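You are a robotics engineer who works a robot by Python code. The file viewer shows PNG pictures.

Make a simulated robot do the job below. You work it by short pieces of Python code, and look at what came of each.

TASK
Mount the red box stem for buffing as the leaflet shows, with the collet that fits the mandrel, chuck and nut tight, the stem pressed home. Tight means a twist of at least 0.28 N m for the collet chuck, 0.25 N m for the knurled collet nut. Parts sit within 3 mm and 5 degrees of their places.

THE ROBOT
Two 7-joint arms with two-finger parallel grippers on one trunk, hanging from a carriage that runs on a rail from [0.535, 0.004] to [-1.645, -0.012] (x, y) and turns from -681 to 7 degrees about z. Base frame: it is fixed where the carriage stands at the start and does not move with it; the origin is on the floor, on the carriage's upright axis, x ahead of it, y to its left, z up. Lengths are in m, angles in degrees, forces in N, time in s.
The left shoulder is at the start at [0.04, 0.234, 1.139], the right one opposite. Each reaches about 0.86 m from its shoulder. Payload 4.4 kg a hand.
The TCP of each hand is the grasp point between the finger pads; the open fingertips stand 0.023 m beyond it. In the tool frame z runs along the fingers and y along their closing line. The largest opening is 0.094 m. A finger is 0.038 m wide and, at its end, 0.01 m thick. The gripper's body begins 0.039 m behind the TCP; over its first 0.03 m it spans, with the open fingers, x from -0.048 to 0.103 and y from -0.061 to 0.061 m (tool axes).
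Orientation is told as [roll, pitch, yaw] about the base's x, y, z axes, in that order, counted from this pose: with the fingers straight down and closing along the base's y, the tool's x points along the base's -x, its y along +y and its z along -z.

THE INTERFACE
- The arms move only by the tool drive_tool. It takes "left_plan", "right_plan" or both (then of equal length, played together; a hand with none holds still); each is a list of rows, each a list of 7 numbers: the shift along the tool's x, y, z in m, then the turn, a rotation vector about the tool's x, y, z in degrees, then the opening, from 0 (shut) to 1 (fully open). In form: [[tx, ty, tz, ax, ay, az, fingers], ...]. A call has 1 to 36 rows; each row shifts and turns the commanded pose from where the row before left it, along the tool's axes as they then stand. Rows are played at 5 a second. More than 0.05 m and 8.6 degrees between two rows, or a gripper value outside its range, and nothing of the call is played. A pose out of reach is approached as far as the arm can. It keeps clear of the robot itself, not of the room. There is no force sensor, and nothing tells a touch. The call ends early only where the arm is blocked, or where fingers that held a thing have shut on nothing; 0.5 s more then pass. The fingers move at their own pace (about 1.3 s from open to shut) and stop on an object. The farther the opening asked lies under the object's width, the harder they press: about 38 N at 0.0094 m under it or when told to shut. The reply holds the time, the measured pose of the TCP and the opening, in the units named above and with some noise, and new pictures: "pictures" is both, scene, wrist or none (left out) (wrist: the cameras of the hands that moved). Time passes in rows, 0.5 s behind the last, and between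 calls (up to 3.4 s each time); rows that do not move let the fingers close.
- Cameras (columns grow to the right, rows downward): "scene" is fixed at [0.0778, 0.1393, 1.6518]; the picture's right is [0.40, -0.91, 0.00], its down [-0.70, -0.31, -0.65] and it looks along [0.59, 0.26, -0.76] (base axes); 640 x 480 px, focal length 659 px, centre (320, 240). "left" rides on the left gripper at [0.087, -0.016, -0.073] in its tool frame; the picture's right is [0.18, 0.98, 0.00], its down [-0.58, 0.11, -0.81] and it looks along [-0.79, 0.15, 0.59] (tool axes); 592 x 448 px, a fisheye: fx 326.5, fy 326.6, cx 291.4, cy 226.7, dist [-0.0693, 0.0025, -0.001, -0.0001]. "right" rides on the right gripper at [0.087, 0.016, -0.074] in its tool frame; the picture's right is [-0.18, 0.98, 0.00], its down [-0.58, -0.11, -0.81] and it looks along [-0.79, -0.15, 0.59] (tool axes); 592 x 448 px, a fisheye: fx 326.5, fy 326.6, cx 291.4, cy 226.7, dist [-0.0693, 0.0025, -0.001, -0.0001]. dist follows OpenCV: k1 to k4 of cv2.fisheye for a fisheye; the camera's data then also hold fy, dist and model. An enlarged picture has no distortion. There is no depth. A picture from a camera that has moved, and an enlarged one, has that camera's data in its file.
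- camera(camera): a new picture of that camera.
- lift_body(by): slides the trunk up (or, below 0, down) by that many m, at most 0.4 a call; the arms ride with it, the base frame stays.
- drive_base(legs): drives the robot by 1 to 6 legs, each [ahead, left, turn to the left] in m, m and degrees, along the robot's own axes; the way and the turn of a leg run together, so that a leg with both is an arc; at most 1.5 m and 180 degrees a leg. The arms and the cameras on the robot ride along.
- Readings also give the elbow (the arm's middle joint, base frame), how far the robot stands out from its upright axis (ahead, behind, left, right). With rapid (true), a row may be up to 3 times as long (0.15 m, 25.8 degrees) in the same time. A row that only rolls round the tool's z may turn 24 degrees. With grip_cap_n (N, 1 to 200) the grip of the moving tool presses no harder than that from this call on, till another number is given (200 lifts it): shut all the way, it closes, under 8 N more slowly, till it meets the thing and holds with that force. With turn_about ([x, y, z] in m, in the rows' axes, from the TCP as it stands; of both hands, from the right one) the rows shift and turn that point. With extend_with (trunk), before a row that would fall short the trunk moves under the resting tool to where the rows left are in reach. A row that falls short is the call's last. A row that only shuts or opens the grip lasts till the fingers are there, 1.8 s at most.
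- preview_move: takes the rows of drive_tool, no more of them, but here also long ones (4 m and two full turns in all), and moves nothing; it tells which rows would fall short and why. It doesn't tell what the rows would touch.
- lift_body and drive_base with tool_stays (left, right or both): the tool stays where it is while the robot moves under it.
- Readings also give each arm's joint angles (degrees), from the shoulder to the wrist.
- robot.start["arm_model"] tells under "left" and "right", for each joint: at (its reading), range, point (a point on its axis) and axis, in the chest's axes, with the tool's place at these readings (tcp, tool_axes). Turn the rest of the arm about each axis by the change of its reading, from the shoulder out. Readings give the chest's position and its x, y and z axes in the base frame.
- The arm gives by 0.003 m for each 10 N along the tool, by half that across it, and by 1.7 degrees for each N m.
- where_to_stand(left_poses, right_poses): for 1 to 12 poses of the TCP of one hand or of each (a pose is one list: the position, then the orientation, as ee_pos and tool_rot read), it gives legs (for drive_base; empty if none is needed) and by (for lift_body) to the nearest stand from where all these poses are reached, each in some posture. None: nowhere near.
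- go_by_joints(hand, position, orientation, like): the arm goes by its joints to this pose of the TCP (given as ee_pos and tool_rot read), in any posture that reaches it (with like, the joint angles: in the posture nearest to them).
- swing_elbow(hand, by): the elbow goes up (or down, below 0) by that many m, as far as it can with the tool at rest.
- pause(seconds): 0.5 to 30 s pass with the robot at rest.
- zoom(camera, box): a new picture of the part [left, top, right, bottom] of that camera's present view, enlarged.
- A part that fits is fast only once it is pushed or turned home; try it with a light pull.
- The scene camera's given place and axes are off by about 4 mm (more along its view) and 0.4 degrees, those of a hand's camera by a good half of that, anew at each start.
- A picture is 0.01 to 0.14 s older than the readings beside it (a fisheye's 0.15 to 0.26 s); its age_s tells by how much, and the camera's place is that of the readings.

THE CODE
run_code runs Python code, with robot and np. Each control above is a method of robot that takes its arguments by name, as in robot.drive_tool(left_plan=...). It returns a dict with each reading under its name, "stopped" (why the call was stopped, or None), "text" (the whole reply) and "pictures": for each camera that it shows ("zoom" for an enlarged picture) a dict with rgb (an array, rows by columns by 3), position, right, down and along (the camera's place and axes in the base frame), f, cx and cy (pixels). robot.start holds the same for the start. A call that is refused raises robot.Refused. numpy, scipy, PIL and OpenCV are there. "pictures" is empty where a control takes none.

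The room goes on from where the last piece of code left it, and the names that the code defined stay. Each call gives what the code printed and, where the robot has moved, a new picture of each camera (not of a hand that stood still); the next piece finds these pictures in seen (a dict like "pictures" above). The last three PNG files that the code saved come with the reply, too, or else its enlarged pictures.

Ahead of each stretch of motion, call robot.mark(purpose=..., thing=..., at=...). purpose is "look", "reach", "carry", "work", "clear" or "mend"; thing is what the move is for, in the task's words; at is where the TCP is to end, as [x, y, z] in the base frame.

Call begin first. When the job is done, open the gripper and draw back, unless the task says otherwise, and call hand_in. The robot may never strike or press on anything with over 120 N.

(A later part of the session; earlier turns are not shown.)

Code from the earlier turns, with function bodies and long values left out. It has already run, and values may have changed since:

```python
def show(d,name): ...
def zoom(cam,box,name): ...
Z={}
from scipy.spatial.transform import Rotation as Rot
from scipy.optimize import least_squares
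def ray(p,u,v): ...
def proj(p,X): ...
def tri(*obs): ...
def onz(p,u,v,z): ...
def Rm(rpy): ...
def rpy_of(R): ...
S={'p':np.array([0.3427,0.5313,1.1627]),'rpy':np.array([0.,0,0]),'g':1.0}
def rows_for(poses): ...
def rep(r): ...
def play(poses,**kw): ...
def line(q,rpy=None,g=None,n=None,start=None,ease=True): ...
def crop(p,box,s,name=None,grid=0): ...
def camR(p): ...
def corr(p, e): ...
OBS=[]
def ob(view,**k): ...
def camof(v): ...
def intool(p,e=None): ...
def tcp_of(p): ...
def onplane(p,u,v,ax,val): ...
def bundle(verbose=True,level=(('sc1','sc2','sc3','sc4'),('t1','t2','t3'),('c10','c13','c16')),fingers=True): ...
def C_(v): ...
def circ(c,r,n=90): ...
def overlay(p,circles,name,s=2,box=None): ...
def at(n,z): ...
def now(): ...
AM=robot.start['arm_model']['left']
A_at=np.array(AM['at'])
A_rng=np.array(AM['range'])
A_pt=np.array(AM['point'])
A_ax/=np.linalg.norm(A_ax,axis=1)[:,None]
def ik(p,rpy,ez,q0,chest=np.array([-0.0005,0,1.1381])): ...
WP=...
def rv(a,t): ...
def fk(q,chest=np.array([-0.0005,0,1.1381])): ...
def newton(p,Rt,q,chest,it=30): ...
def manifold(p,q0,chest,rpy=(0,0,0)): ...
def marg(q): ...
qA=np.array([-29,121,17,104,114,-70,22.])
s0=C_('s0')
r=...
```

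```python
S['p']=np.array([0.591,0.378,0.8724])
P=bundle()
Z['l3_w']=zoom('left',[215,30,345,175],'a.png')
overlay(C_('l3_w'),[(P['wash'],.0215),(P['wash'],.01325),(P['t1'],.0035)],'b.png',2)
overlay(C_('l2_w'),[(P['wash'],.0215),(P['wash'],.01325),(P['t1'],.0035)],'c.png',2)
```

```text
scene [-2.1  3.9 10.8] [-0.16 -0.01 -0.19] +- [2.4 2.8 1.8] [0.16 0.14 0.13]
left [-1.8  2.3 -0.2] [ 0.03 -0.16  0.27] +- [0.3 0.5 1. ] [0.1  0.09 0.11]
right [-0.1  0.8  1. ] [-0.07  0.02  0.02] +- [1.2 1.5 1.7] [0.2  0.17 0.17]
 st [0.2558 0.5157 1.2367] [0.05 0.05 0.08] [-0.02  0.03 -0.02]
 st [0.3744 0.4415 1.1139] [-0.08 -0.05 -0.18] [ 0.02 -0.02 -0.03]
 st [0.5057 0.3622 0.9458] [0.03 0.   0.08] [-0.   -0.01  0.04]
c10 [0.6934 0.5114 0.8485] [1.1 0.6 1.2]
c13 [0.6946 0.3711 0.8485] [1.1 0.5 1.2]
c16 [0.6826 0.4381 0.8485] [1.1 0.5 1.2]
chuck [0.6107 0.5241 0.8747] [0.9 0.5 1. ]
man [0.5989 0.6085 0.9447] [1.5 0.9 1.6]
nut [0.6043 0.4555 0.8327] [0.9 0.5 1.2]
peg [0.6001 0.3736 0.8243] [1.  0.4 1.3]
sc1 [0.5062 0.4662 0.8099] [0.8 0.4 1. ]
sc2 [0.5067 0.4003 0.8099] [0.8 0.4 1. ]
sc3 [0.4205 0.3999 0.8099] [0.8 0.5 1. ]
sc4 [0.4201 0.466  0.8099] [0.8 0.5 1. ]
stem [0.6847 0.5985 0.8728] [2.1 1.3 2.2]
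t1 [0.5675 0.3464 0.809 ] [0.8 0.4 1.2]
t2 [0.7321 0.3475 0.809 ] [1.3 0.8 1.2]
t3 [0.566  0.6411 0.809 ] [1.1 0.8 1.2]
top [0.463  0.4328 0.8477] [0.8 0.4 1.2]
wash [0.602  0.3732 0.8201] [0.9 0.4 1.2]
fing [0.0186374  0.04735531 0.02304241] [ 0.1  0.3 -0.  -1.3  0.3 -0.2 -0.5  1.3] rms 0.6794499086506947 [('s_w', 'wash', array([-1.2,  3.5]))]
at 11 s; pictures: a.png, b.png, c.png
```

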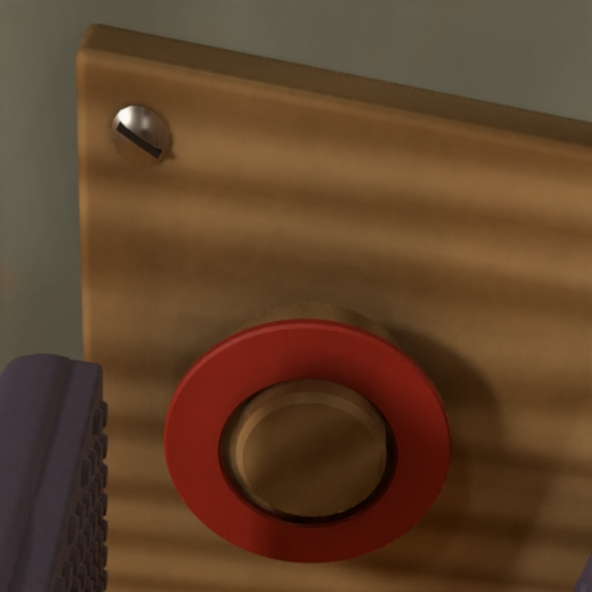

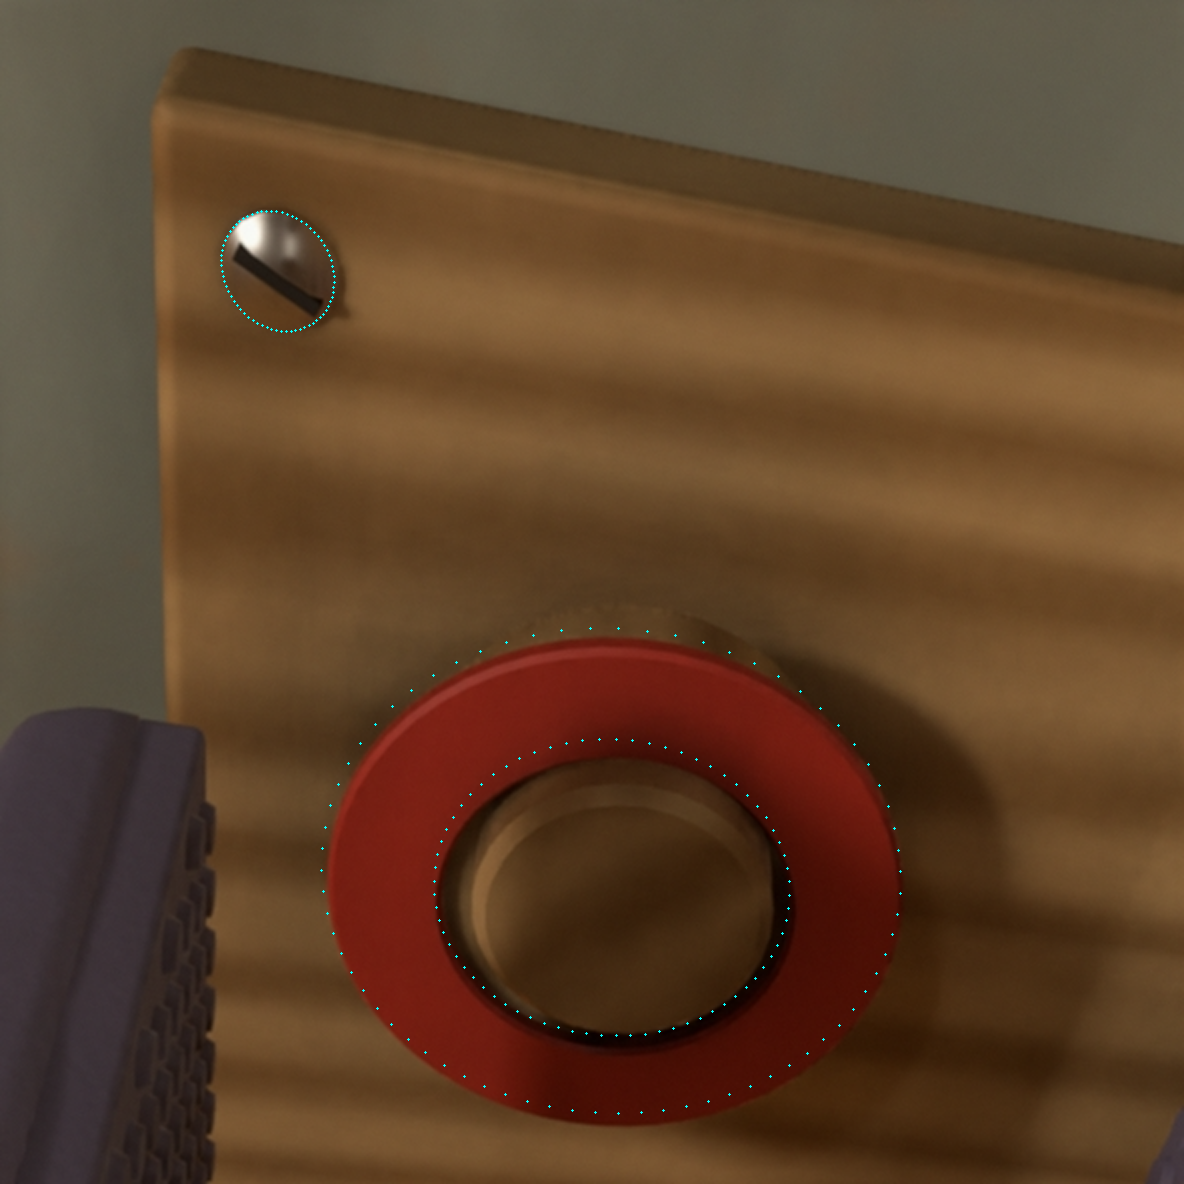

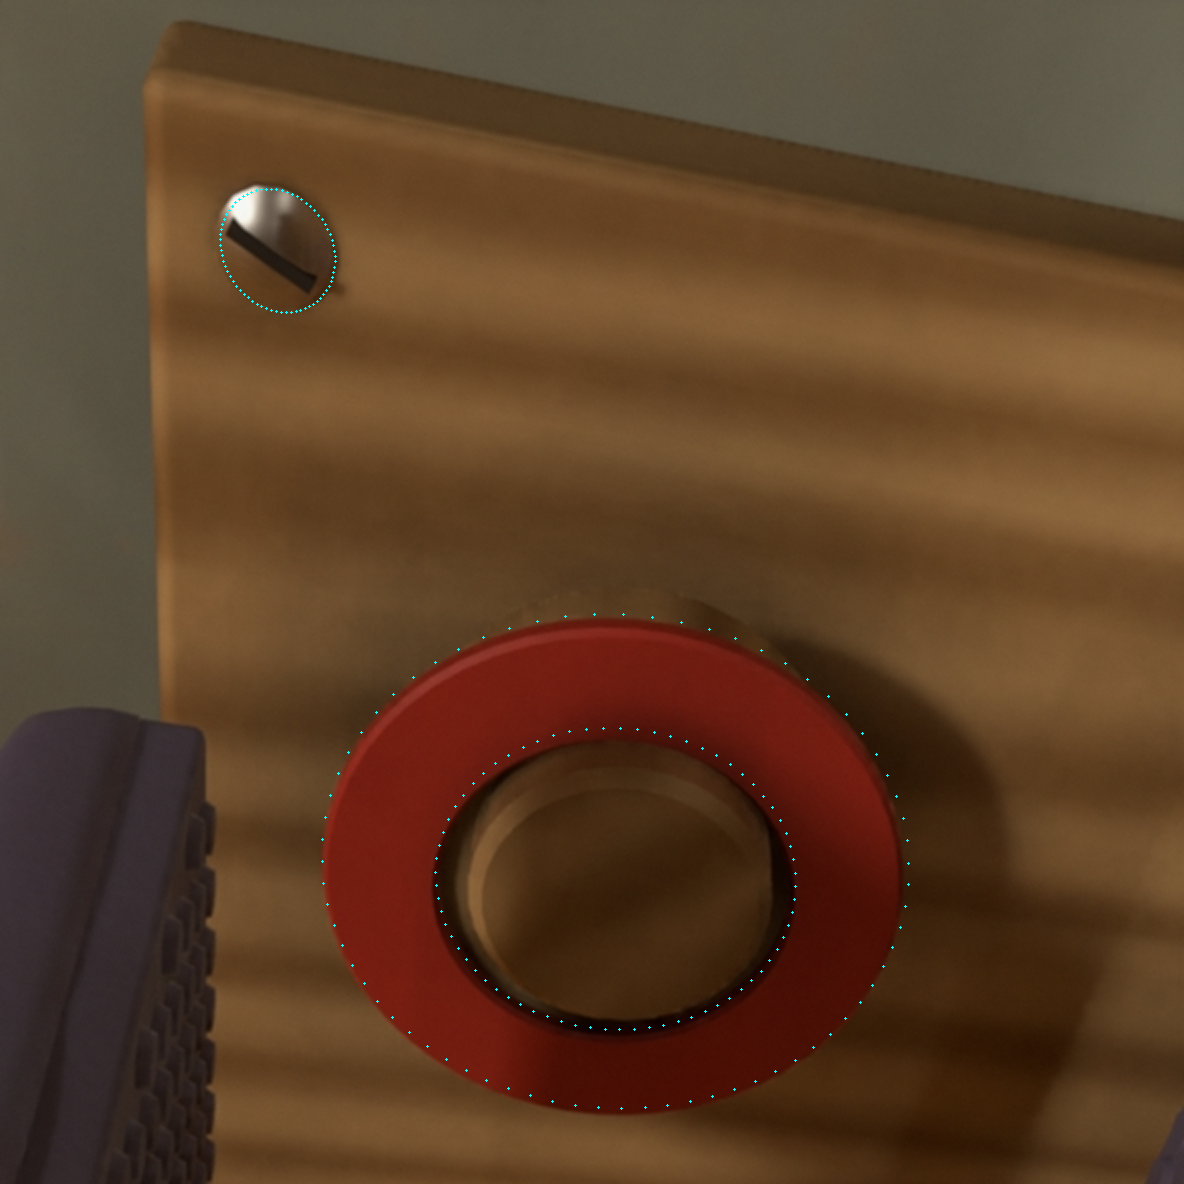

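```python
from scipy.ndimage import map_coordinates,gaussian_filter
def edges(p,c,r,w=8,ang=None,n=90,sign=0,chan=None):
    im=gaussian_filter(p['rgb'].astype(float),(1,1,0))
    if chan is not None: im=(im@np.array(chan,float))[...,None]
    a=np.radians(np.concatenate([np.linspace(a0,a1,max(3,int(n*(a1-a0)/360))) for a0,a1 in (ang or [(0,360)])]))
    D=np.stack([np.cos(a),np.sin(a),0*a],1);T=np.stack([-np.sin(a),np.cos(a),0*a],1)
    uv=proj(p,c+r*D);tg=proj(p,c+r*D+1e-4*T)-uv;o=proj(p,c+(r+1e-4)*D)-uv
    nn=np.stack([tg[:,1],-tg[:,0]],1);nn/=np.linalg.norm(nn,axis=1)[:,None];nn*=np.sign((nn*o).sum(1))[:,None]
    s=np.arange(-w,w+.01,.25);out=[]
    for u,nv in zip(uv,nn):
        q=u+s[:,None]*nv
        if q.min()<1 or q[:,0].max()>im.shape[1]-2 or q[:,1].max()>im.shape[0]-2: continue
        pr=np.stack([map_coordinates(im[...,k],[q[:,1],q[:,0]],order=1) for k in range(im.shape[2])],1)
        g=np.gradient(gaussian_filter(pr,(2,0)),axis=0)
        g=np.linalg.norm(g,axis=1) if sign==0 else sign*g.sum(1)
        k=g.argmax()
        if 1<k<len(s)-2: out.append(q[k])
    return np.array(out)
def fitpts(p,pts,c,r,free='r'):
    o=np.array(p['position']);D=np.array([ray(p,*u)[1] for u in pts])
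    def un(x): return (np.array([x[0],x[1],c[2]]),x[2]) if free=='r' else (x[:3],r) if free=='z' else (np.array([x[0],x[1],c[2]]),r)
    def f(x):
        cc,rr=un(x);X=o+D*((cc[2]-o[2])/D[:,2])[:,None];return (np.hypot(*(X-cc)[:,:2].T)-rr)*1000
    s=least_squares(f,[c[0],c[1]]+([r] if free=='r' else [c[2]] if free=='z' else []),loss='cauchy',f_scale=.12,x_scale=.001)
    return (*un(s.x),np.median(np.abs(s.fun)))
def fitc(p,c,r,free='r',w=8,name='',**k):
    c=np.array(c,float)
    for ww in (w,max(3,w/2),2.5):
        pts=edges(p,c,r,ww,**k);c,r,e=fitpts(p,pts,c,r,free)
    print(name,'c',c.round(4),'r mm',round(r*1000,2),'med',round(e,3),'n',len(pts));return c,r
def setob(v,n,c):
    OBS[:]=[o for o in OBS if (o[0],o[1])!=(v,n)];OBS.append((v,n,proj(C_(v),c)[0]))
for v in ['s_w','r_w','l1_w','l2_w','l3_w']:
    c,r_=fitc(C_(v),at('wash',.8212),.01325,name=v,sign=1,chan=[1,-1,0]);setob(v,'wash',c)
OBS[:]=[o for o in OBS if o[1]!='peg' and (o[0],o[1])!=('r_tr','wash')]
for v in ['s_sp','l_sp','l1_sp']:
    c,r_=fitc(C_(v),P['top'],.0107,name=v,w=3);setob(v,'top',c)
for v in ['s_a','l_tr','l1_c','l2_n']:
    c,r_=fitc(C_(v),P['chuck'],.0165,name=v,w=4,sign=1,chan=[1,0,-1]);setob(v,'chuck',c)
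ob('l3_w',t1=(140.5,138))
P=bundle()
```

```text
s_w c [0.6021 0.3732 0.8212] r mm 13.2 med 0.07 n 90
r_w c [0.6033 0.3724 0.8212] r mm 13.4 med 0.109 n 90
l1_w c [0.6022 0.374  0.8212] r mm 13.16 med 0.005 n 90
l2_w c [0.6023 0.3731 0.8212] r mm 13.22 med 0.065 n 90
l3_w c [0.6027 0.3737 0.8212] r mm 13.32 med 0.058 n 90
s_sp c [0.463  0.433  0.8477] r mm 10.6 med 0.01 n 90
l_sp c [0.4629 0.4331 0.8477] r mm 10.59 med 0.001 n 90
l1_sp c [0.4633 0.4328 0.8477] r mm 10.56 med 0.039 n 90
s_a c [0.6114 0.5243 0.8747] r mm 16.36 med 0.003 n 90
l_tr c [0.6119 0.5241 0.8747] r mm 16.26 med 0.009 n 90
l1_c c [0.6115 0.5241 0.8747] r mm 16.34 med 0.076 n 90
l2_n c [0.6112 0.5238 0.8747] r mm 16.37 med 0.078 n 90
scene [-0.8  2.4 10.7] [-0.23 -0.07 -0.17] +- [2.3 2.7 1.8] [0.15 0.14 0.12]
left [-1.8  2.1 -0.2] [-0.01 -0.17  0.25] +- [0.2 0.5 1. ] [0.09 0.08 0.11]
right [-0.1  0.9  0.6] [-0.04 -0.06  0.07] +- [1.2 1.5 1.7] [0.2  0.17 0.17]
 st [0.2558 0.5157 1.2367] [0.04 0.06 0.08] [-0.01  0.03 -0.02]
 st [0.3744 0.4415 1.1139] [-0.05 -0.09 -0.18] [ 0.02 -0.02 -0.01]
 st [0.504  0.3622 0.9469] [-0.15 -0.14  0.04] [ 0.01 -0.01 -0.  ]
 st [0.5057 0.3622 0.9458] [0.17 0.17 0.04] [-0.01 -0.    0.03]
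c10 [0.6937 0.5114 0.8487] [1.1 0.5 1.2]
c13 [0.6949 0.371  0.8487] [1.  0.5 1.2]
c16 [0.6828 0.438  0.8487] [1.  0.5 1.2]
chuck [0.6115 0.5241 0.875 ] [0.8 0.5 1. ]
man [0.5996 0.6087 0.9444] [1.4 0.9 1.6]
nut [0.6045 0.4554 0.833 ] [0.9 0.4 1.1]
sc1 [0.5063 0.4661 0.8102] [0.7 0.4 1. ]
sc2 [0.5069 0.4002 0.8101] [0.8 0.4 1. ]
sc3 [0.4208 0.3998 0.8101] [0.7 0.5 1. ]
sc4 [0.4204 0.4659 0.8101] [0.8 0.5 1. ]
stem [0.6853 0.5987 0.8726] [2.  1.3 2.1]
t1 [0.5675 0.3466 0.8093] [0.8 0.3 1.1]
t2 [0.7322 0.3474 0.8093] [1.2 0.7 1.2]
t3 [0.5662 0.641  0.8093] [1.1 0.8 1.2]
top [0.4635 0.4329 0.8476] [0.8 0.4 1.2]
wash [0.6036 0.3735 0.8198] [0.9 0.3 1.1]
fing [0.01864291 0.0473433  0.0230544 ] [ 0.1  0.2  0.  -1.3  0.3 -0.1 -0.6  1.3] rms 0.3999997341162131 []
at 11 s; pictures: none, as the robot has not moved
```

```python
def bez(pts,n,rpy=None,g=None):
    pts=np.array([S['p']]+list(pts),float);r0=S['rpy'];r1=r0 if rpy is None else np.array(rpy,float);g=S['g'] if g is None else g
    out=[]
    for t in np.arange(1,n+1)/n:
        s=0.5-0.5*np.cos(np.pi*t);q=pts.copy()
        while len(q)>1:q=q[:-1]*(1-s)+q[1:]*s
        out.append((q[0],r0+(r1-r0)*s,g))
    return out
def prev(poses):
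    t=robot.preview_move(left_plan=rows_for(poses))['text'];
    if 'every row is in reach' not in t: raise Exception(t)
ps=bez([[0.6028,0.3735,0.858],[0.6028,0.3735,0.8368]],6);prev(ps)
r=play(ps);now()
Z['l4_w']=zoom('left',[190,40,400,200],'a.png')
fitc(C_('l4_w'),P['wash'],.01325,free='z',sign=1,chan=[1,-1,0])
```

```text
t 12.3 pos [0.6019, 0.3728, 0.8354] rot [0.0, -0.1, 0.1] w 0.0601 | d mm [-0.9 -0.7 -1.4] cmd rpy [0. 0. 0.] J [-40.9, 134.9, 20.6, 105.4, 118.8, -56.6, 30.8] stop None
tcp from cam [0.6038 0.3718 0.8363] [ 0.04 -0.01  0.03] d mm [ 1.  -1.7 -0.5]
 c [0.6044 0.3729 0.8188] r mm 13.25 med 0.07 n 90
at 12 s; pictures: scene, left, a.png
```

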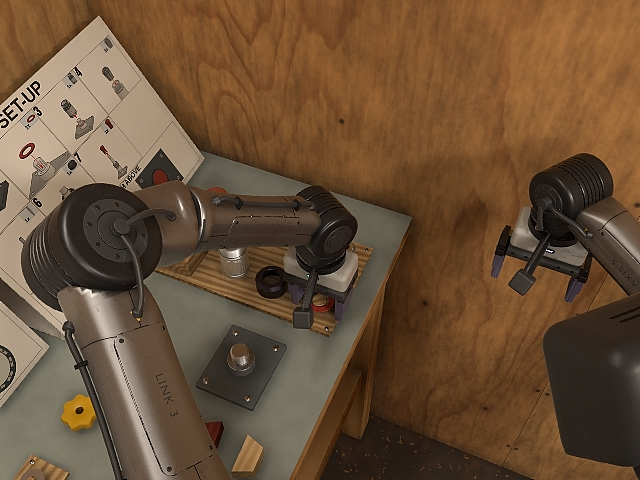

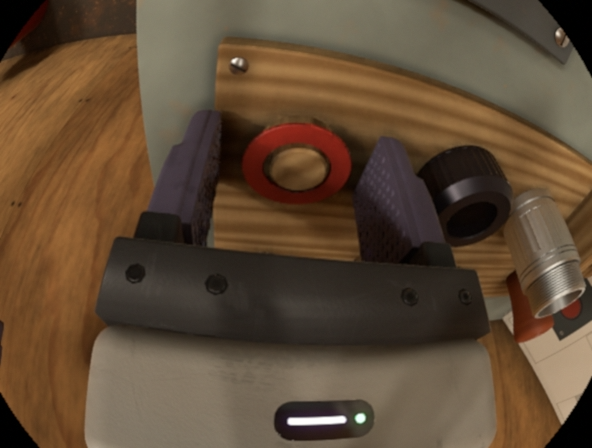

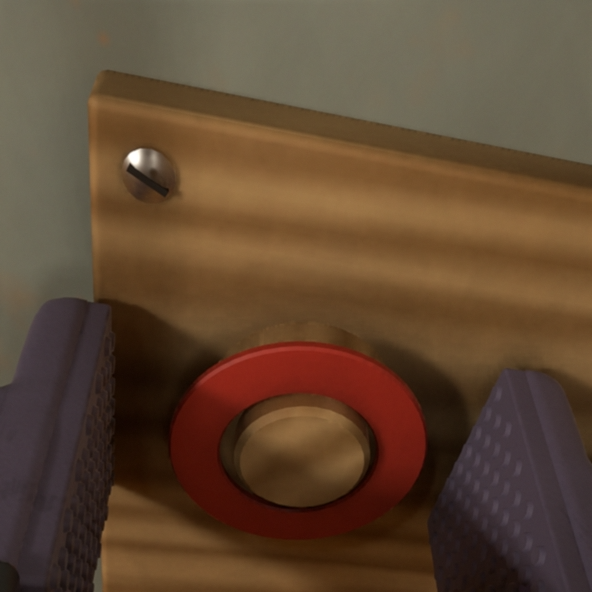

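```python
S['p']=np.array([0.6030,0.3724,0.8360])
r=play([(np.array([0.603,0.3734,0.8358]),S['rpy'],0.55),(np.array([0.603,0.3734,0.8358]),S['rpy'],0.0)],grip_cap_n=18);now()
Z['l5_w']=zoom('left',[220,90,370,220],'a.png')
fitc(C_('l5_w'),P['wash'],.01325,free='z',sign=1,chan=[1,-1,0],w=14)
```

```text
t 14.4 pos [0.6023, 0.3743, 0.8358] rot [0.0, -0.1, 0.1] w 0.0425 | d mm [-0.7  0.9  0. ] cmd rpy [0. 0. 0.] J [-40.7, 134.8, 20.5, 105.4, 118.8, -56.6, 30.7] stop None
tcp from cam [0.602  0.3729 0.8368] [ 0.02 -0.09 -0.01] d mm [-1.  -0.5  1. ]
 c [0.6035 0.3732 0.8189] r mm 13.25 med 0.044 n 90
at 14 s; pictures: scene, left, a.png
```

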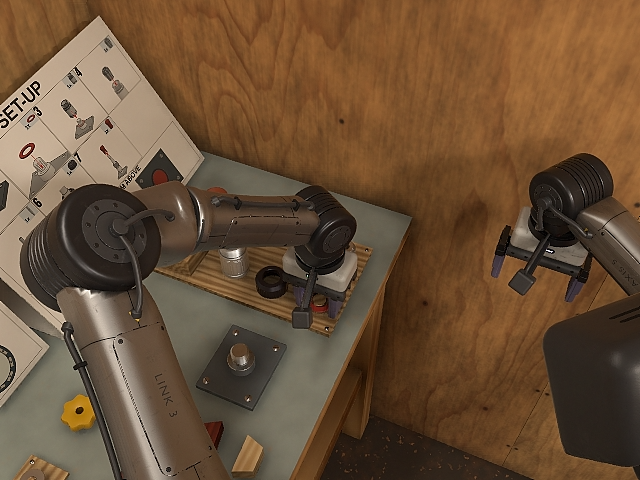

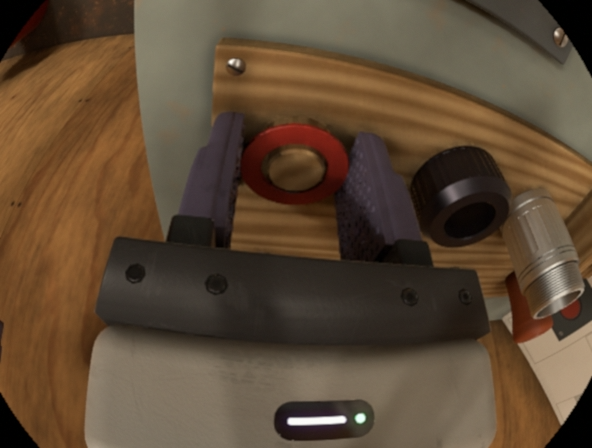

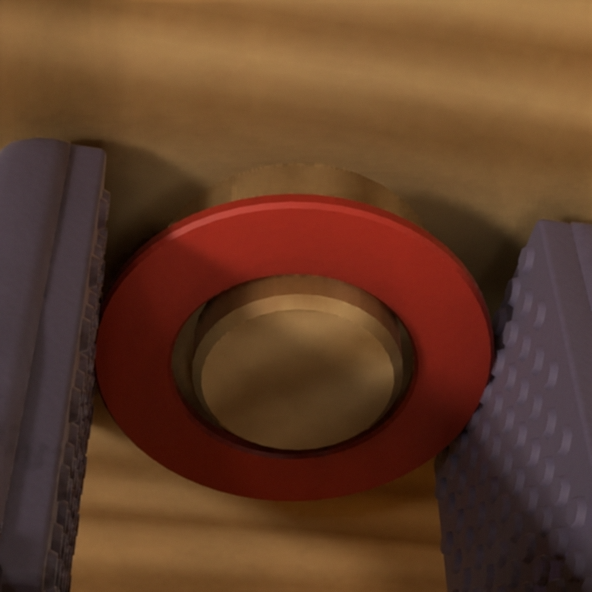

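```python
robot.mark(purpose='carry',thing='red washer',at=[0.4625,0.433,0.846])
ps=bez([[0.603,0.3734,0.89],[0.56,0.39,0.90],[0.4625,0.433,0.91],[0.4625,0.433,0.874]],12);prev(ps)
r=play(ps);now()
Z['l6_w']=zoom('left',[220,70,370,220],'a.png')
Z['l6_p']=zoom('left',[170,0,420,220],'b.png')
Z['s6']=zoom('scene',[185,300,295,400],'c.png')
```

```text
t 17.1 pos [0.4625, 0.4335, 0.8732] rot [0.0, -0.1, 0.0] w 0.0425 | d mm [ 0.   0.5 -0.8] cmd rpy [0. 0. 0.] J [-2.3, 116.6, -5.0, 125.9, 108.3, -69.0, 31.8] stop None
tcp from cam [0.462  0.4328 0.8742] [ 0.02 -0.12 -0.01] d mm [-0.5 -0.2  0.2]
at 17 s; pictures: scene, left, a.png, b.png, c.png
```

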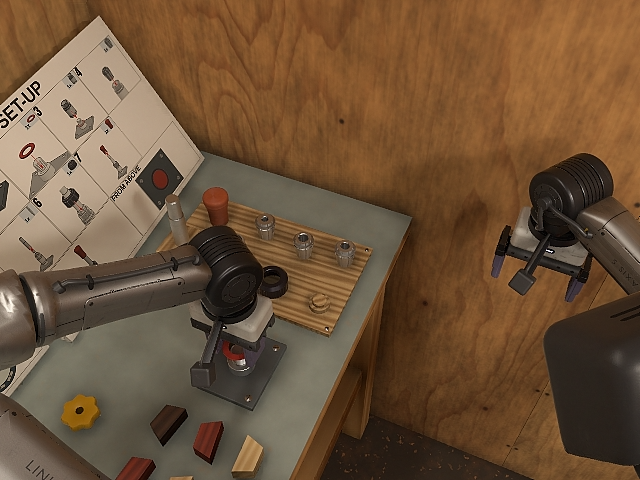

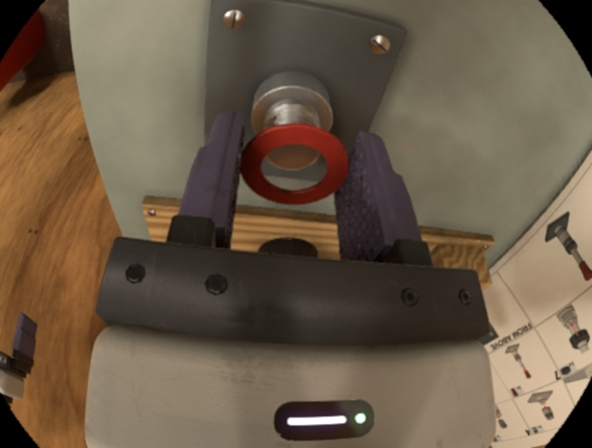

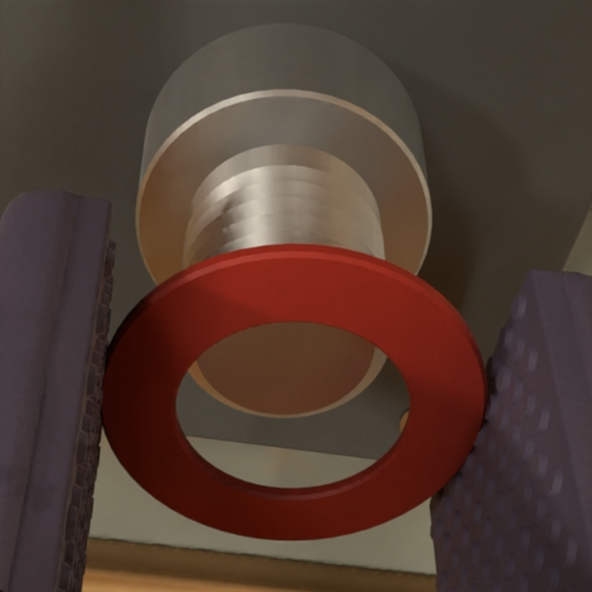

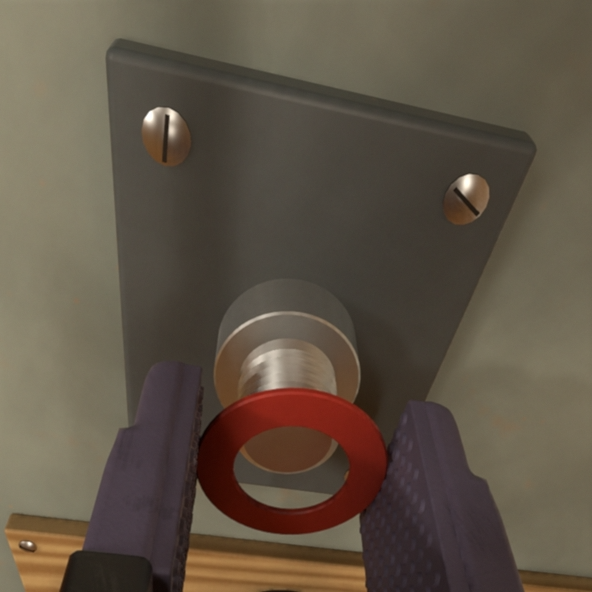

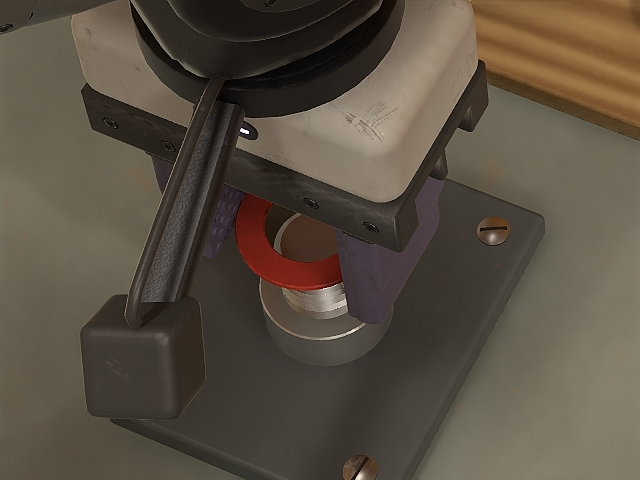

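```python
for v in ['s_w','l1_w']:
    fitc(C_(v),at('wash',.8205),.0215,name=v+' outer',sign=-1,chan=[1,-1.5,0])
for v in ['s_sp','l1_sp']:
    fitc(C_(v),at('top',.8256),.0185,name=v+' shoulder',w=3,ang=[(100,300)] if v[0]=='s' else [(80,280)],sign=-1,chan=[1,0,0])
p=C_('l6_w')
for z in (.856,.857,.858):
    fitc(p,[.4635,.433,z],.0132,name='washer in',sign=1,chan=[1,-2,0],w=12,ang=[(100,280)])
    fitc(p,[.4635,.433,z-.001],.0215,name='washer out',sign=-1,chan=[1,-2,0],w=12)
    fitc(C_('s6'),[.4635,.433,z-.001],.0215,name='  scene washer out',free='',sign=-1,chan=[1,-2,0],w=6,ang=[(110,250)])
fitc(p,P['top'],.01059,name='top',free='',sign=1,chan=[0,1,0],ang=[(-55,70)],w=8)
fitc(p,at('top',.8256),.0185,name='shoulder',w=8,ang=[(90,290)],sign=-1,chan=[1,0,0])
fitc(C_('s6'),at('top',.8256),.0185,name='scene shoulder',w=3,ang=[(140,260)],sign=-1,chan=[1,0,0])
Z['s_lf']=zoom('scene',[0,90,190,270],'a.png')
```

```text
s_w outer c [0.6027 0.3731 0.8205] r mm 21.72 med 0.075 n 90
l1_w outer c [0.6026 0.3739 0.8205] r mm 21.65 med 0.149 n 90
s_sp shoulder c [0.4632 0.4327 0.8256] r mm 19.01 med 0.005 n 50
l1_sp shoulder c [0.4635 0.4328 0.8256] r mm 18.92 med 0.005 n 50
washer in c [0.4636 0.4331 0.856 ] r mm 13.17 med 0.006 n 45
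washer out c [0.4643 0.4333 0.855 ] r mm 22.29 med 0.131 n 90
  scene washer out c [0.4645 0.4349 0.855 ] r mm 21.5 med 0.062 n 33
washer in c [0.4627 0.433  0.857 ] r mm 13.03 med 0.004 n 45
washer out c [0.4633 0.4331 0.856 ] r mm 22.06 med 0.134 n 90
  scene washer out c [0.4641 0.4345 0.856 ] r mm 21.5 med 0.057 n 33
washer in c [0.4617 0.4328 0.858 ] r mm 12.89 med 0.004 n 45
washer out c [0.4624 0.4329 0.857 ] r mm 21.82 med 0.132 n 90
  scene washer out c [0.4636 0.4341 0.857 ] r mm 21.5 med 0.07 n 34
top c [0.4638 0.4343 0.8476] r mm 10.59 med 0.189 n 26
shoulder c [0.463  0.4321 0.8256] r mm 18.59 med 0.145 n 33
scene shoulder c [0.4634 0.4328 0.8256] r mm 19.18 med 0.007 n 30
at 17 s; pictures: a.png
```

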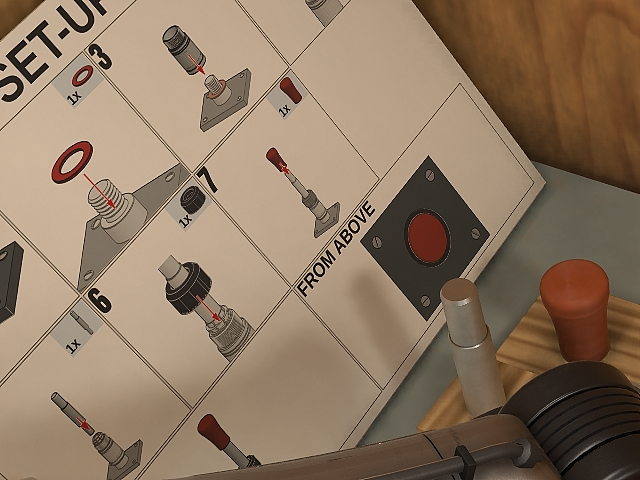

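```python
p=C_('l6_w')
c1,r1=fitc(p,[.4632,.4325,.8476],.01059,name='top',free='',sign=1,chan=[1,0,0],ang=[(-55,70)],w=6)
c2,r2=fitc(p,[.4632,.4325,.8254],.019,name='shoulder out',w=5,ang=[(110,270)],sign=-1,chan=[1,0,0])
c3,r3=fitc(p,[.4632,.4325,.8256],.0185,name='shoulder in',w=5,ang=[(100,280)],sign=1,chan=[1,0,0])
c4,r4=fitc(p,[.4632,.4325,.8096],.019,name='base',w=10,ang=[(120,260)],sign=-1,chan=[1,0,0])
overlay(p,[(c1,r1),(c2,r2),(c3,r3),(c4,r4),([.4636,.4331,.856],.01317)],'a.png',2)
for v in ['s_w','l1_w','l2_w']:
    fitc(C_(v),at('wash',.8205),.0132,name=v+' inner near',sign=1,chan=[1,-2,0],ang=[(100,280)])
```

```text
top c [0.464  0.4323 0.8476] r mm 10.59 med 0.181 n 28
shoulder out c [0.4642 0.4323 0.8254] r mm 19.35 med 0.108 n 27
shoulder in c [0.4624 0.432  0.8256] r mm 18.44 med 0.091 n 43
base c [0.4618 0.4319 0.8096] r mm 18.77 med 0.005 n 35
s_w inner near c [0.6029 0.3732 0.8205] r mm 13.0 med 0.065 n 45
l1_w inner near c [0.6028 0.3739 0.8205] r mm 12.94 med 0.073 n 45
l2_w inner near c [0.6028 0.3734 0.8205] r mm 13.03 med 0.047 n 45
at 17 s; pictures: a.png
```

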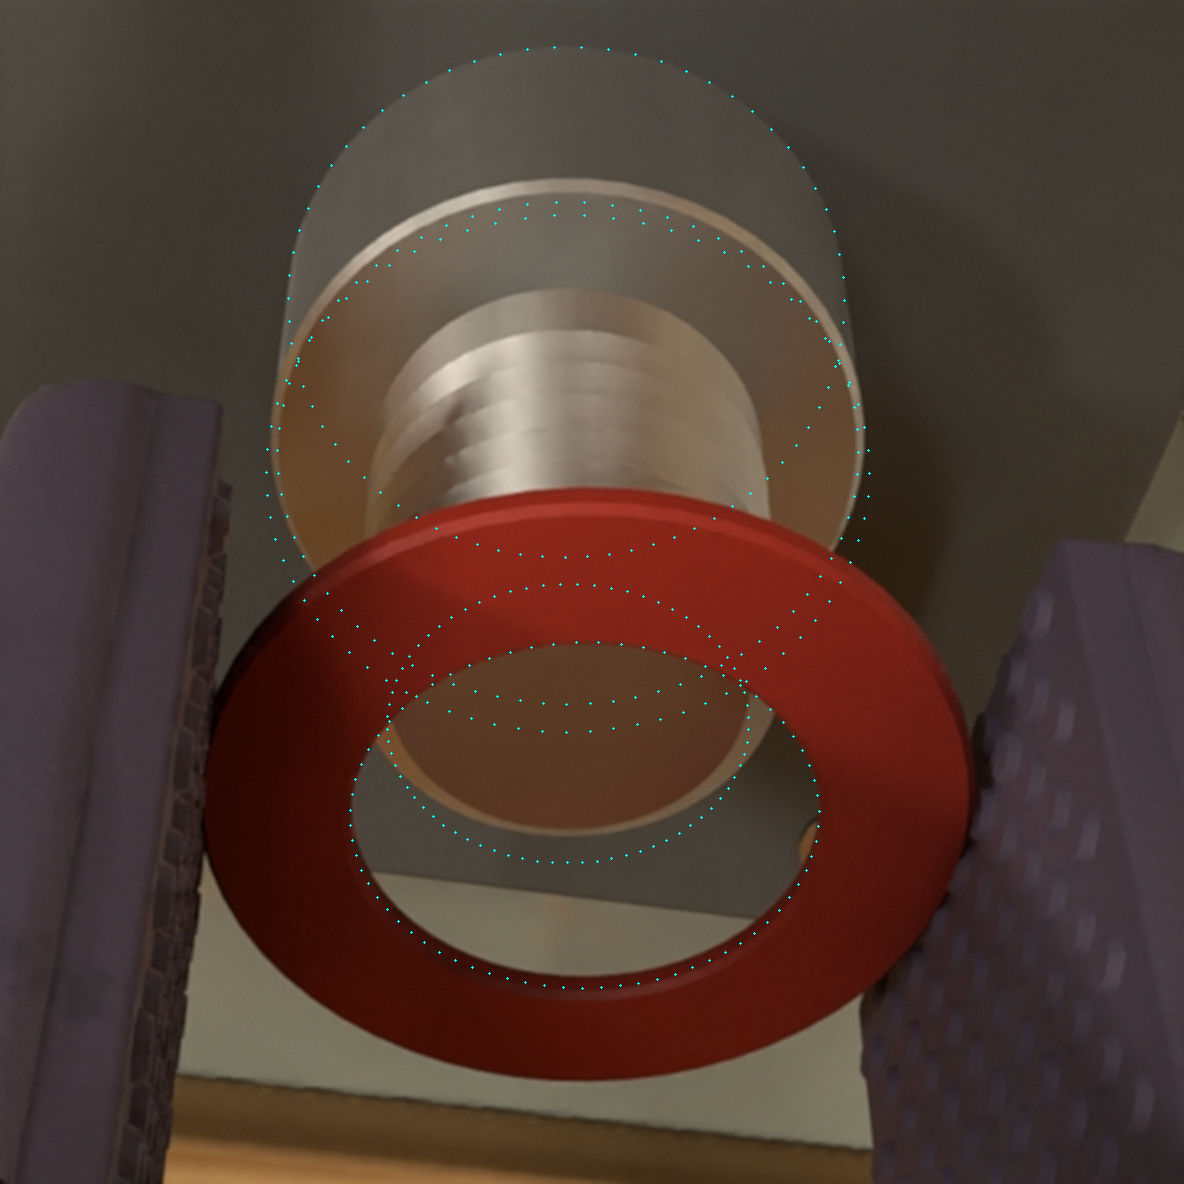

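```python
c2,r2=fitc(p,[.4618,.432,.8254],.019,name='shoulder out',free='z',w=8,ang=[(100,280)],sign=-1,chan=[1,0,0])
c4,r4=fitc(p,[.4618,.432,.8096],.019,name='base',free='z',w=6,ang=[(120,260)],sign=-1,chan=[1,0,0])
c1,r1=fitc(p,c2+[0,0,.0225],.01059,name='top',free='',sign=1,chan=[1,0,0],ang=[(-55,70)],w=8)
cw,rw=fitc(p,[.4636,.4331,.856],.013,name='washer in',free='z',sign=1,chan=[1,-2,0],w=6,ang=[(100,280)])
cb,rb=fitc(p,cw-[0,0,.0015],.013,name='washer in far',free='z',sign=1,chan=[1,-2,0],w=6,ang=[(-70,60)])
overlay(p,[(c1,r1),(c2,r2),(c4,r4),(cw,rw)],'a.png',2)
overlay(C_('s6'),[(at('top',.8572),.013),(at('top',.8562),.022),(P['top'],.01059)],'b.png',5,[210,170,410,330])
```

```text
shoulder out c [0.4626 0.432  0.8237] r mm 19.0 med 0.007 n 45
base c [0.4628 0.4321 0.8079] r mm 19.0 med 0.002 n 35
top c [0.4625 0.432  0.8462] r mm 10.59 med 0.003 n 31
washer in c [0.4625 0.4329 0.8572] r mm 13.0 med 0.004 n 45
washer in far c [0.462  0.4329 0.8567] r mm 13.0 med 0.002 n 32
at 17 s; pictures: a.png, b.png
```

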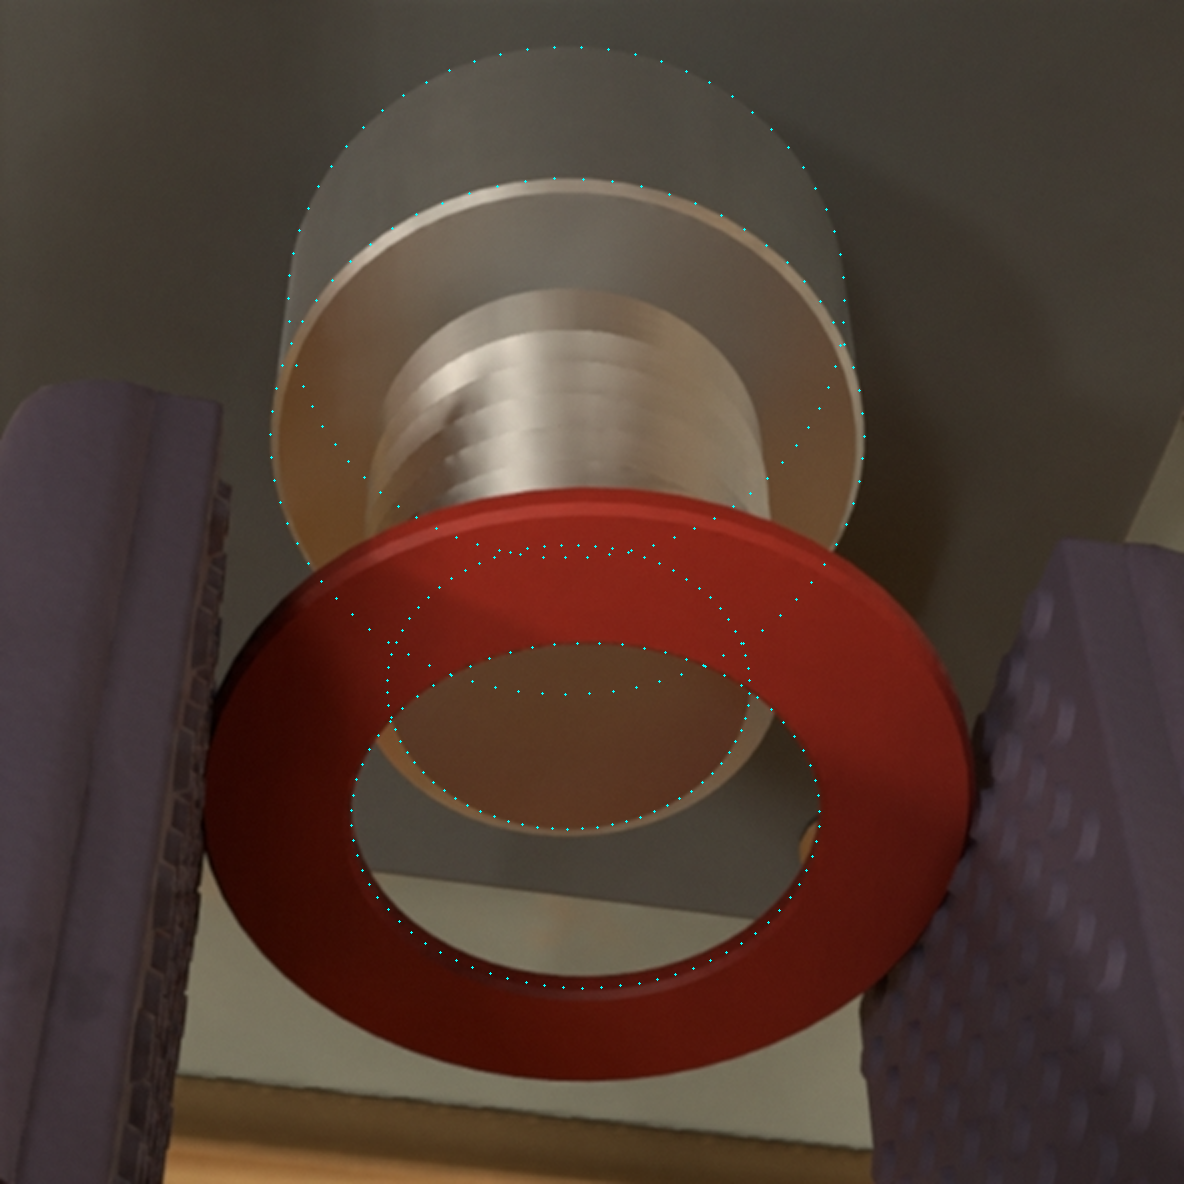

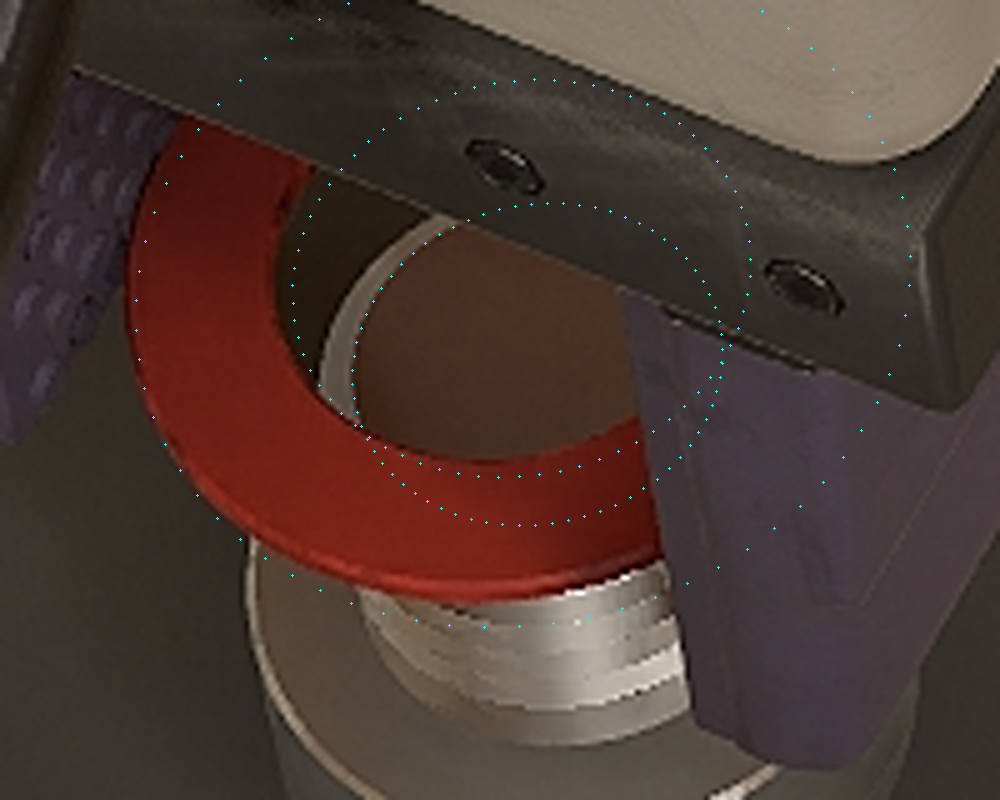

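```python
def down(xy,z,n,g=None,rpy=None,k=0.25):
    p0=S['p'].copy();r0=S['rpy'];r1=r0 if rpy is None else np.array(rpy,float);g=S['g'] if g is None else g;out=[]
    for t in np.arange(1,n+1)/n:
        s=0.5-0.5*np.cos(np.pi*t);a=min(1,t/k)
        out.append((np.r_[p0[:2]+(np.array(xy)-p0[:2])*a,p0[2]+(z-p0[2])*s],r0+(r1-r0)*a,g))
    return out
r=play(down([0.4626,0.4321],0.8435,10));now()
Z['l7_w']=zoom('left',[220,70,370,220],'a.png')
Z['s7']=zoom('scene',[185,315,295,415],'b.png')
p=C_('l7_w')
cw,rw=fitc(p,[.4626,.4321,.8267],.013,name='washer in',free='z',sign=1,chan=[1,-2,0],w=12,ang=[(100,280)])
c4,r4=fitc(p,[.4626,.432,.808],.019,name='base',free='z',w=12,ang=[(130,250)],sign=-1,chan=[1,0,0])
```

```text
t 19.3 pos [0.4626, 0.4325, 0.8442] rot [0.0, -0.1, 0.1] w 0.0425 | d mm [0.  0.4 0.7] cmd rpy [0. 0. 0.] J [-6.3, 115.1, -5.3, 126.7, 104.2, -66.0, 33.9] stop None
tcp from cam [0.4616 0.4321 0.8448] [-0.03 -0.03 -0.08] d mm [-1.   0.   1.3]
washer in c [0.465  0.4327 0.826 ] r mm 13.0 med 0.008 n 45
base c [0.4625 0.4322 0.8082] r mm 19.0 med 0.009 n 30
at 19 s; pictures: scene, left, a.png, b.png
```

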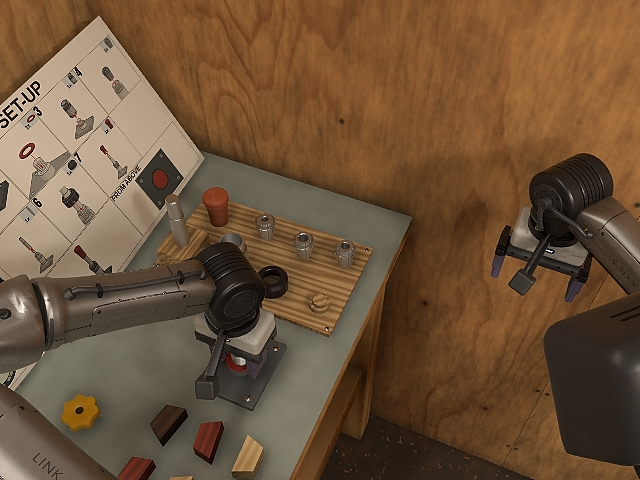

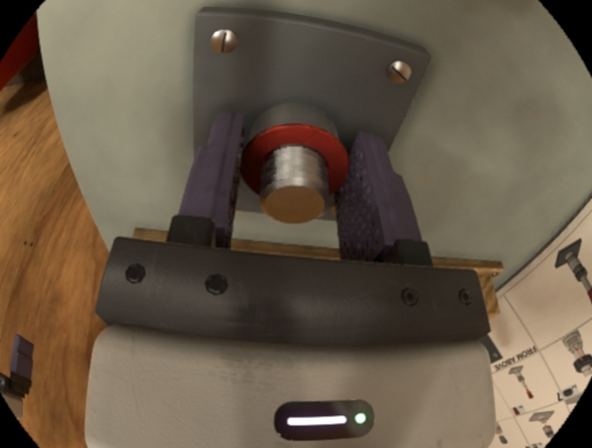

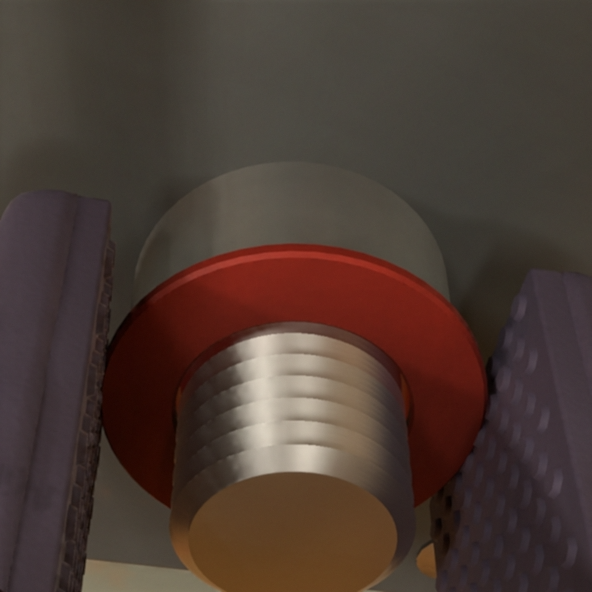

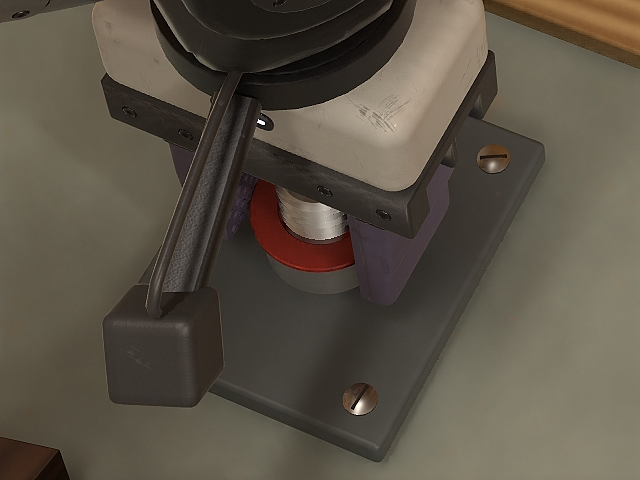

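```python
Z['l7_p']=robot.zoom(camera='left',box=[170,0,440,240])['pictures']['zoom']
robot.mark(purpose='clear',thing='red washer',at=[0.4626,0.4321,0.88])
q=S['p']-[0,0,0.0006]
ps=[(q,S['rpy'],0.0),(q,S['rpy'],0.68)]+line([0.4626,0.4321,0.88],g=0.68,n=4,start=(q,S['rpy'],0.68))
r=play(ps)
robot.mark(purpose='reach',thing='collet chuck',at=[0.611,0.5237,0.848])
ps=bez([[0.47,0.437,0.93],[0.60,0.515,0.95],[0.611,0.5237,0.94],[0.611,0.5237,0.905]],17,rpy=[0,0,90])
ps=ps[:-2]+[(np.array([0.611,0.5237,z]),np.array([0,0,90.]),0.68) for z in (0.898,0.882,0.866,0.854,0.848)]
prev(ps);r=play(ps);now()
Z['l8']=zoom('left',[190,40,410,260],'a.png')
Z['s8']=zoom('scene',[185,315,295,415],'b.png');show(Z['l7_p'],'c.png')
```

```text
t 21.5 pos [0.4628, 0.4339, 0.8798] rot [0.0, -0.1, 0.1] w 0.064 | d mm [ 0.2  1.8 -0.2] cmd rpy [0. 0. 0.] J [-1.7, 116.7, -4.6, 125.7, 109.0, -69.9, 31.6] stop None
t 25.9 pos [0.6118, 0.5253, 0.8487] rot [-0.1, -0.1, 90.0] w 0.064 | d mm [0.8 1.6 0.7] cmd rpy [ 0.  0. 90.] J [-36.6, 130.6, 6.3, 88.1, 128.8, -59.4, 93.0] stop None
tcp from cam [0.612  0.5257 0.8469] [-5.000e-02  3.000e-02  8.998e+01] d mm [ 1.   2.  -1.1]
at 26 s; pictures: scene, left, a.png, b.png, c.png
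```

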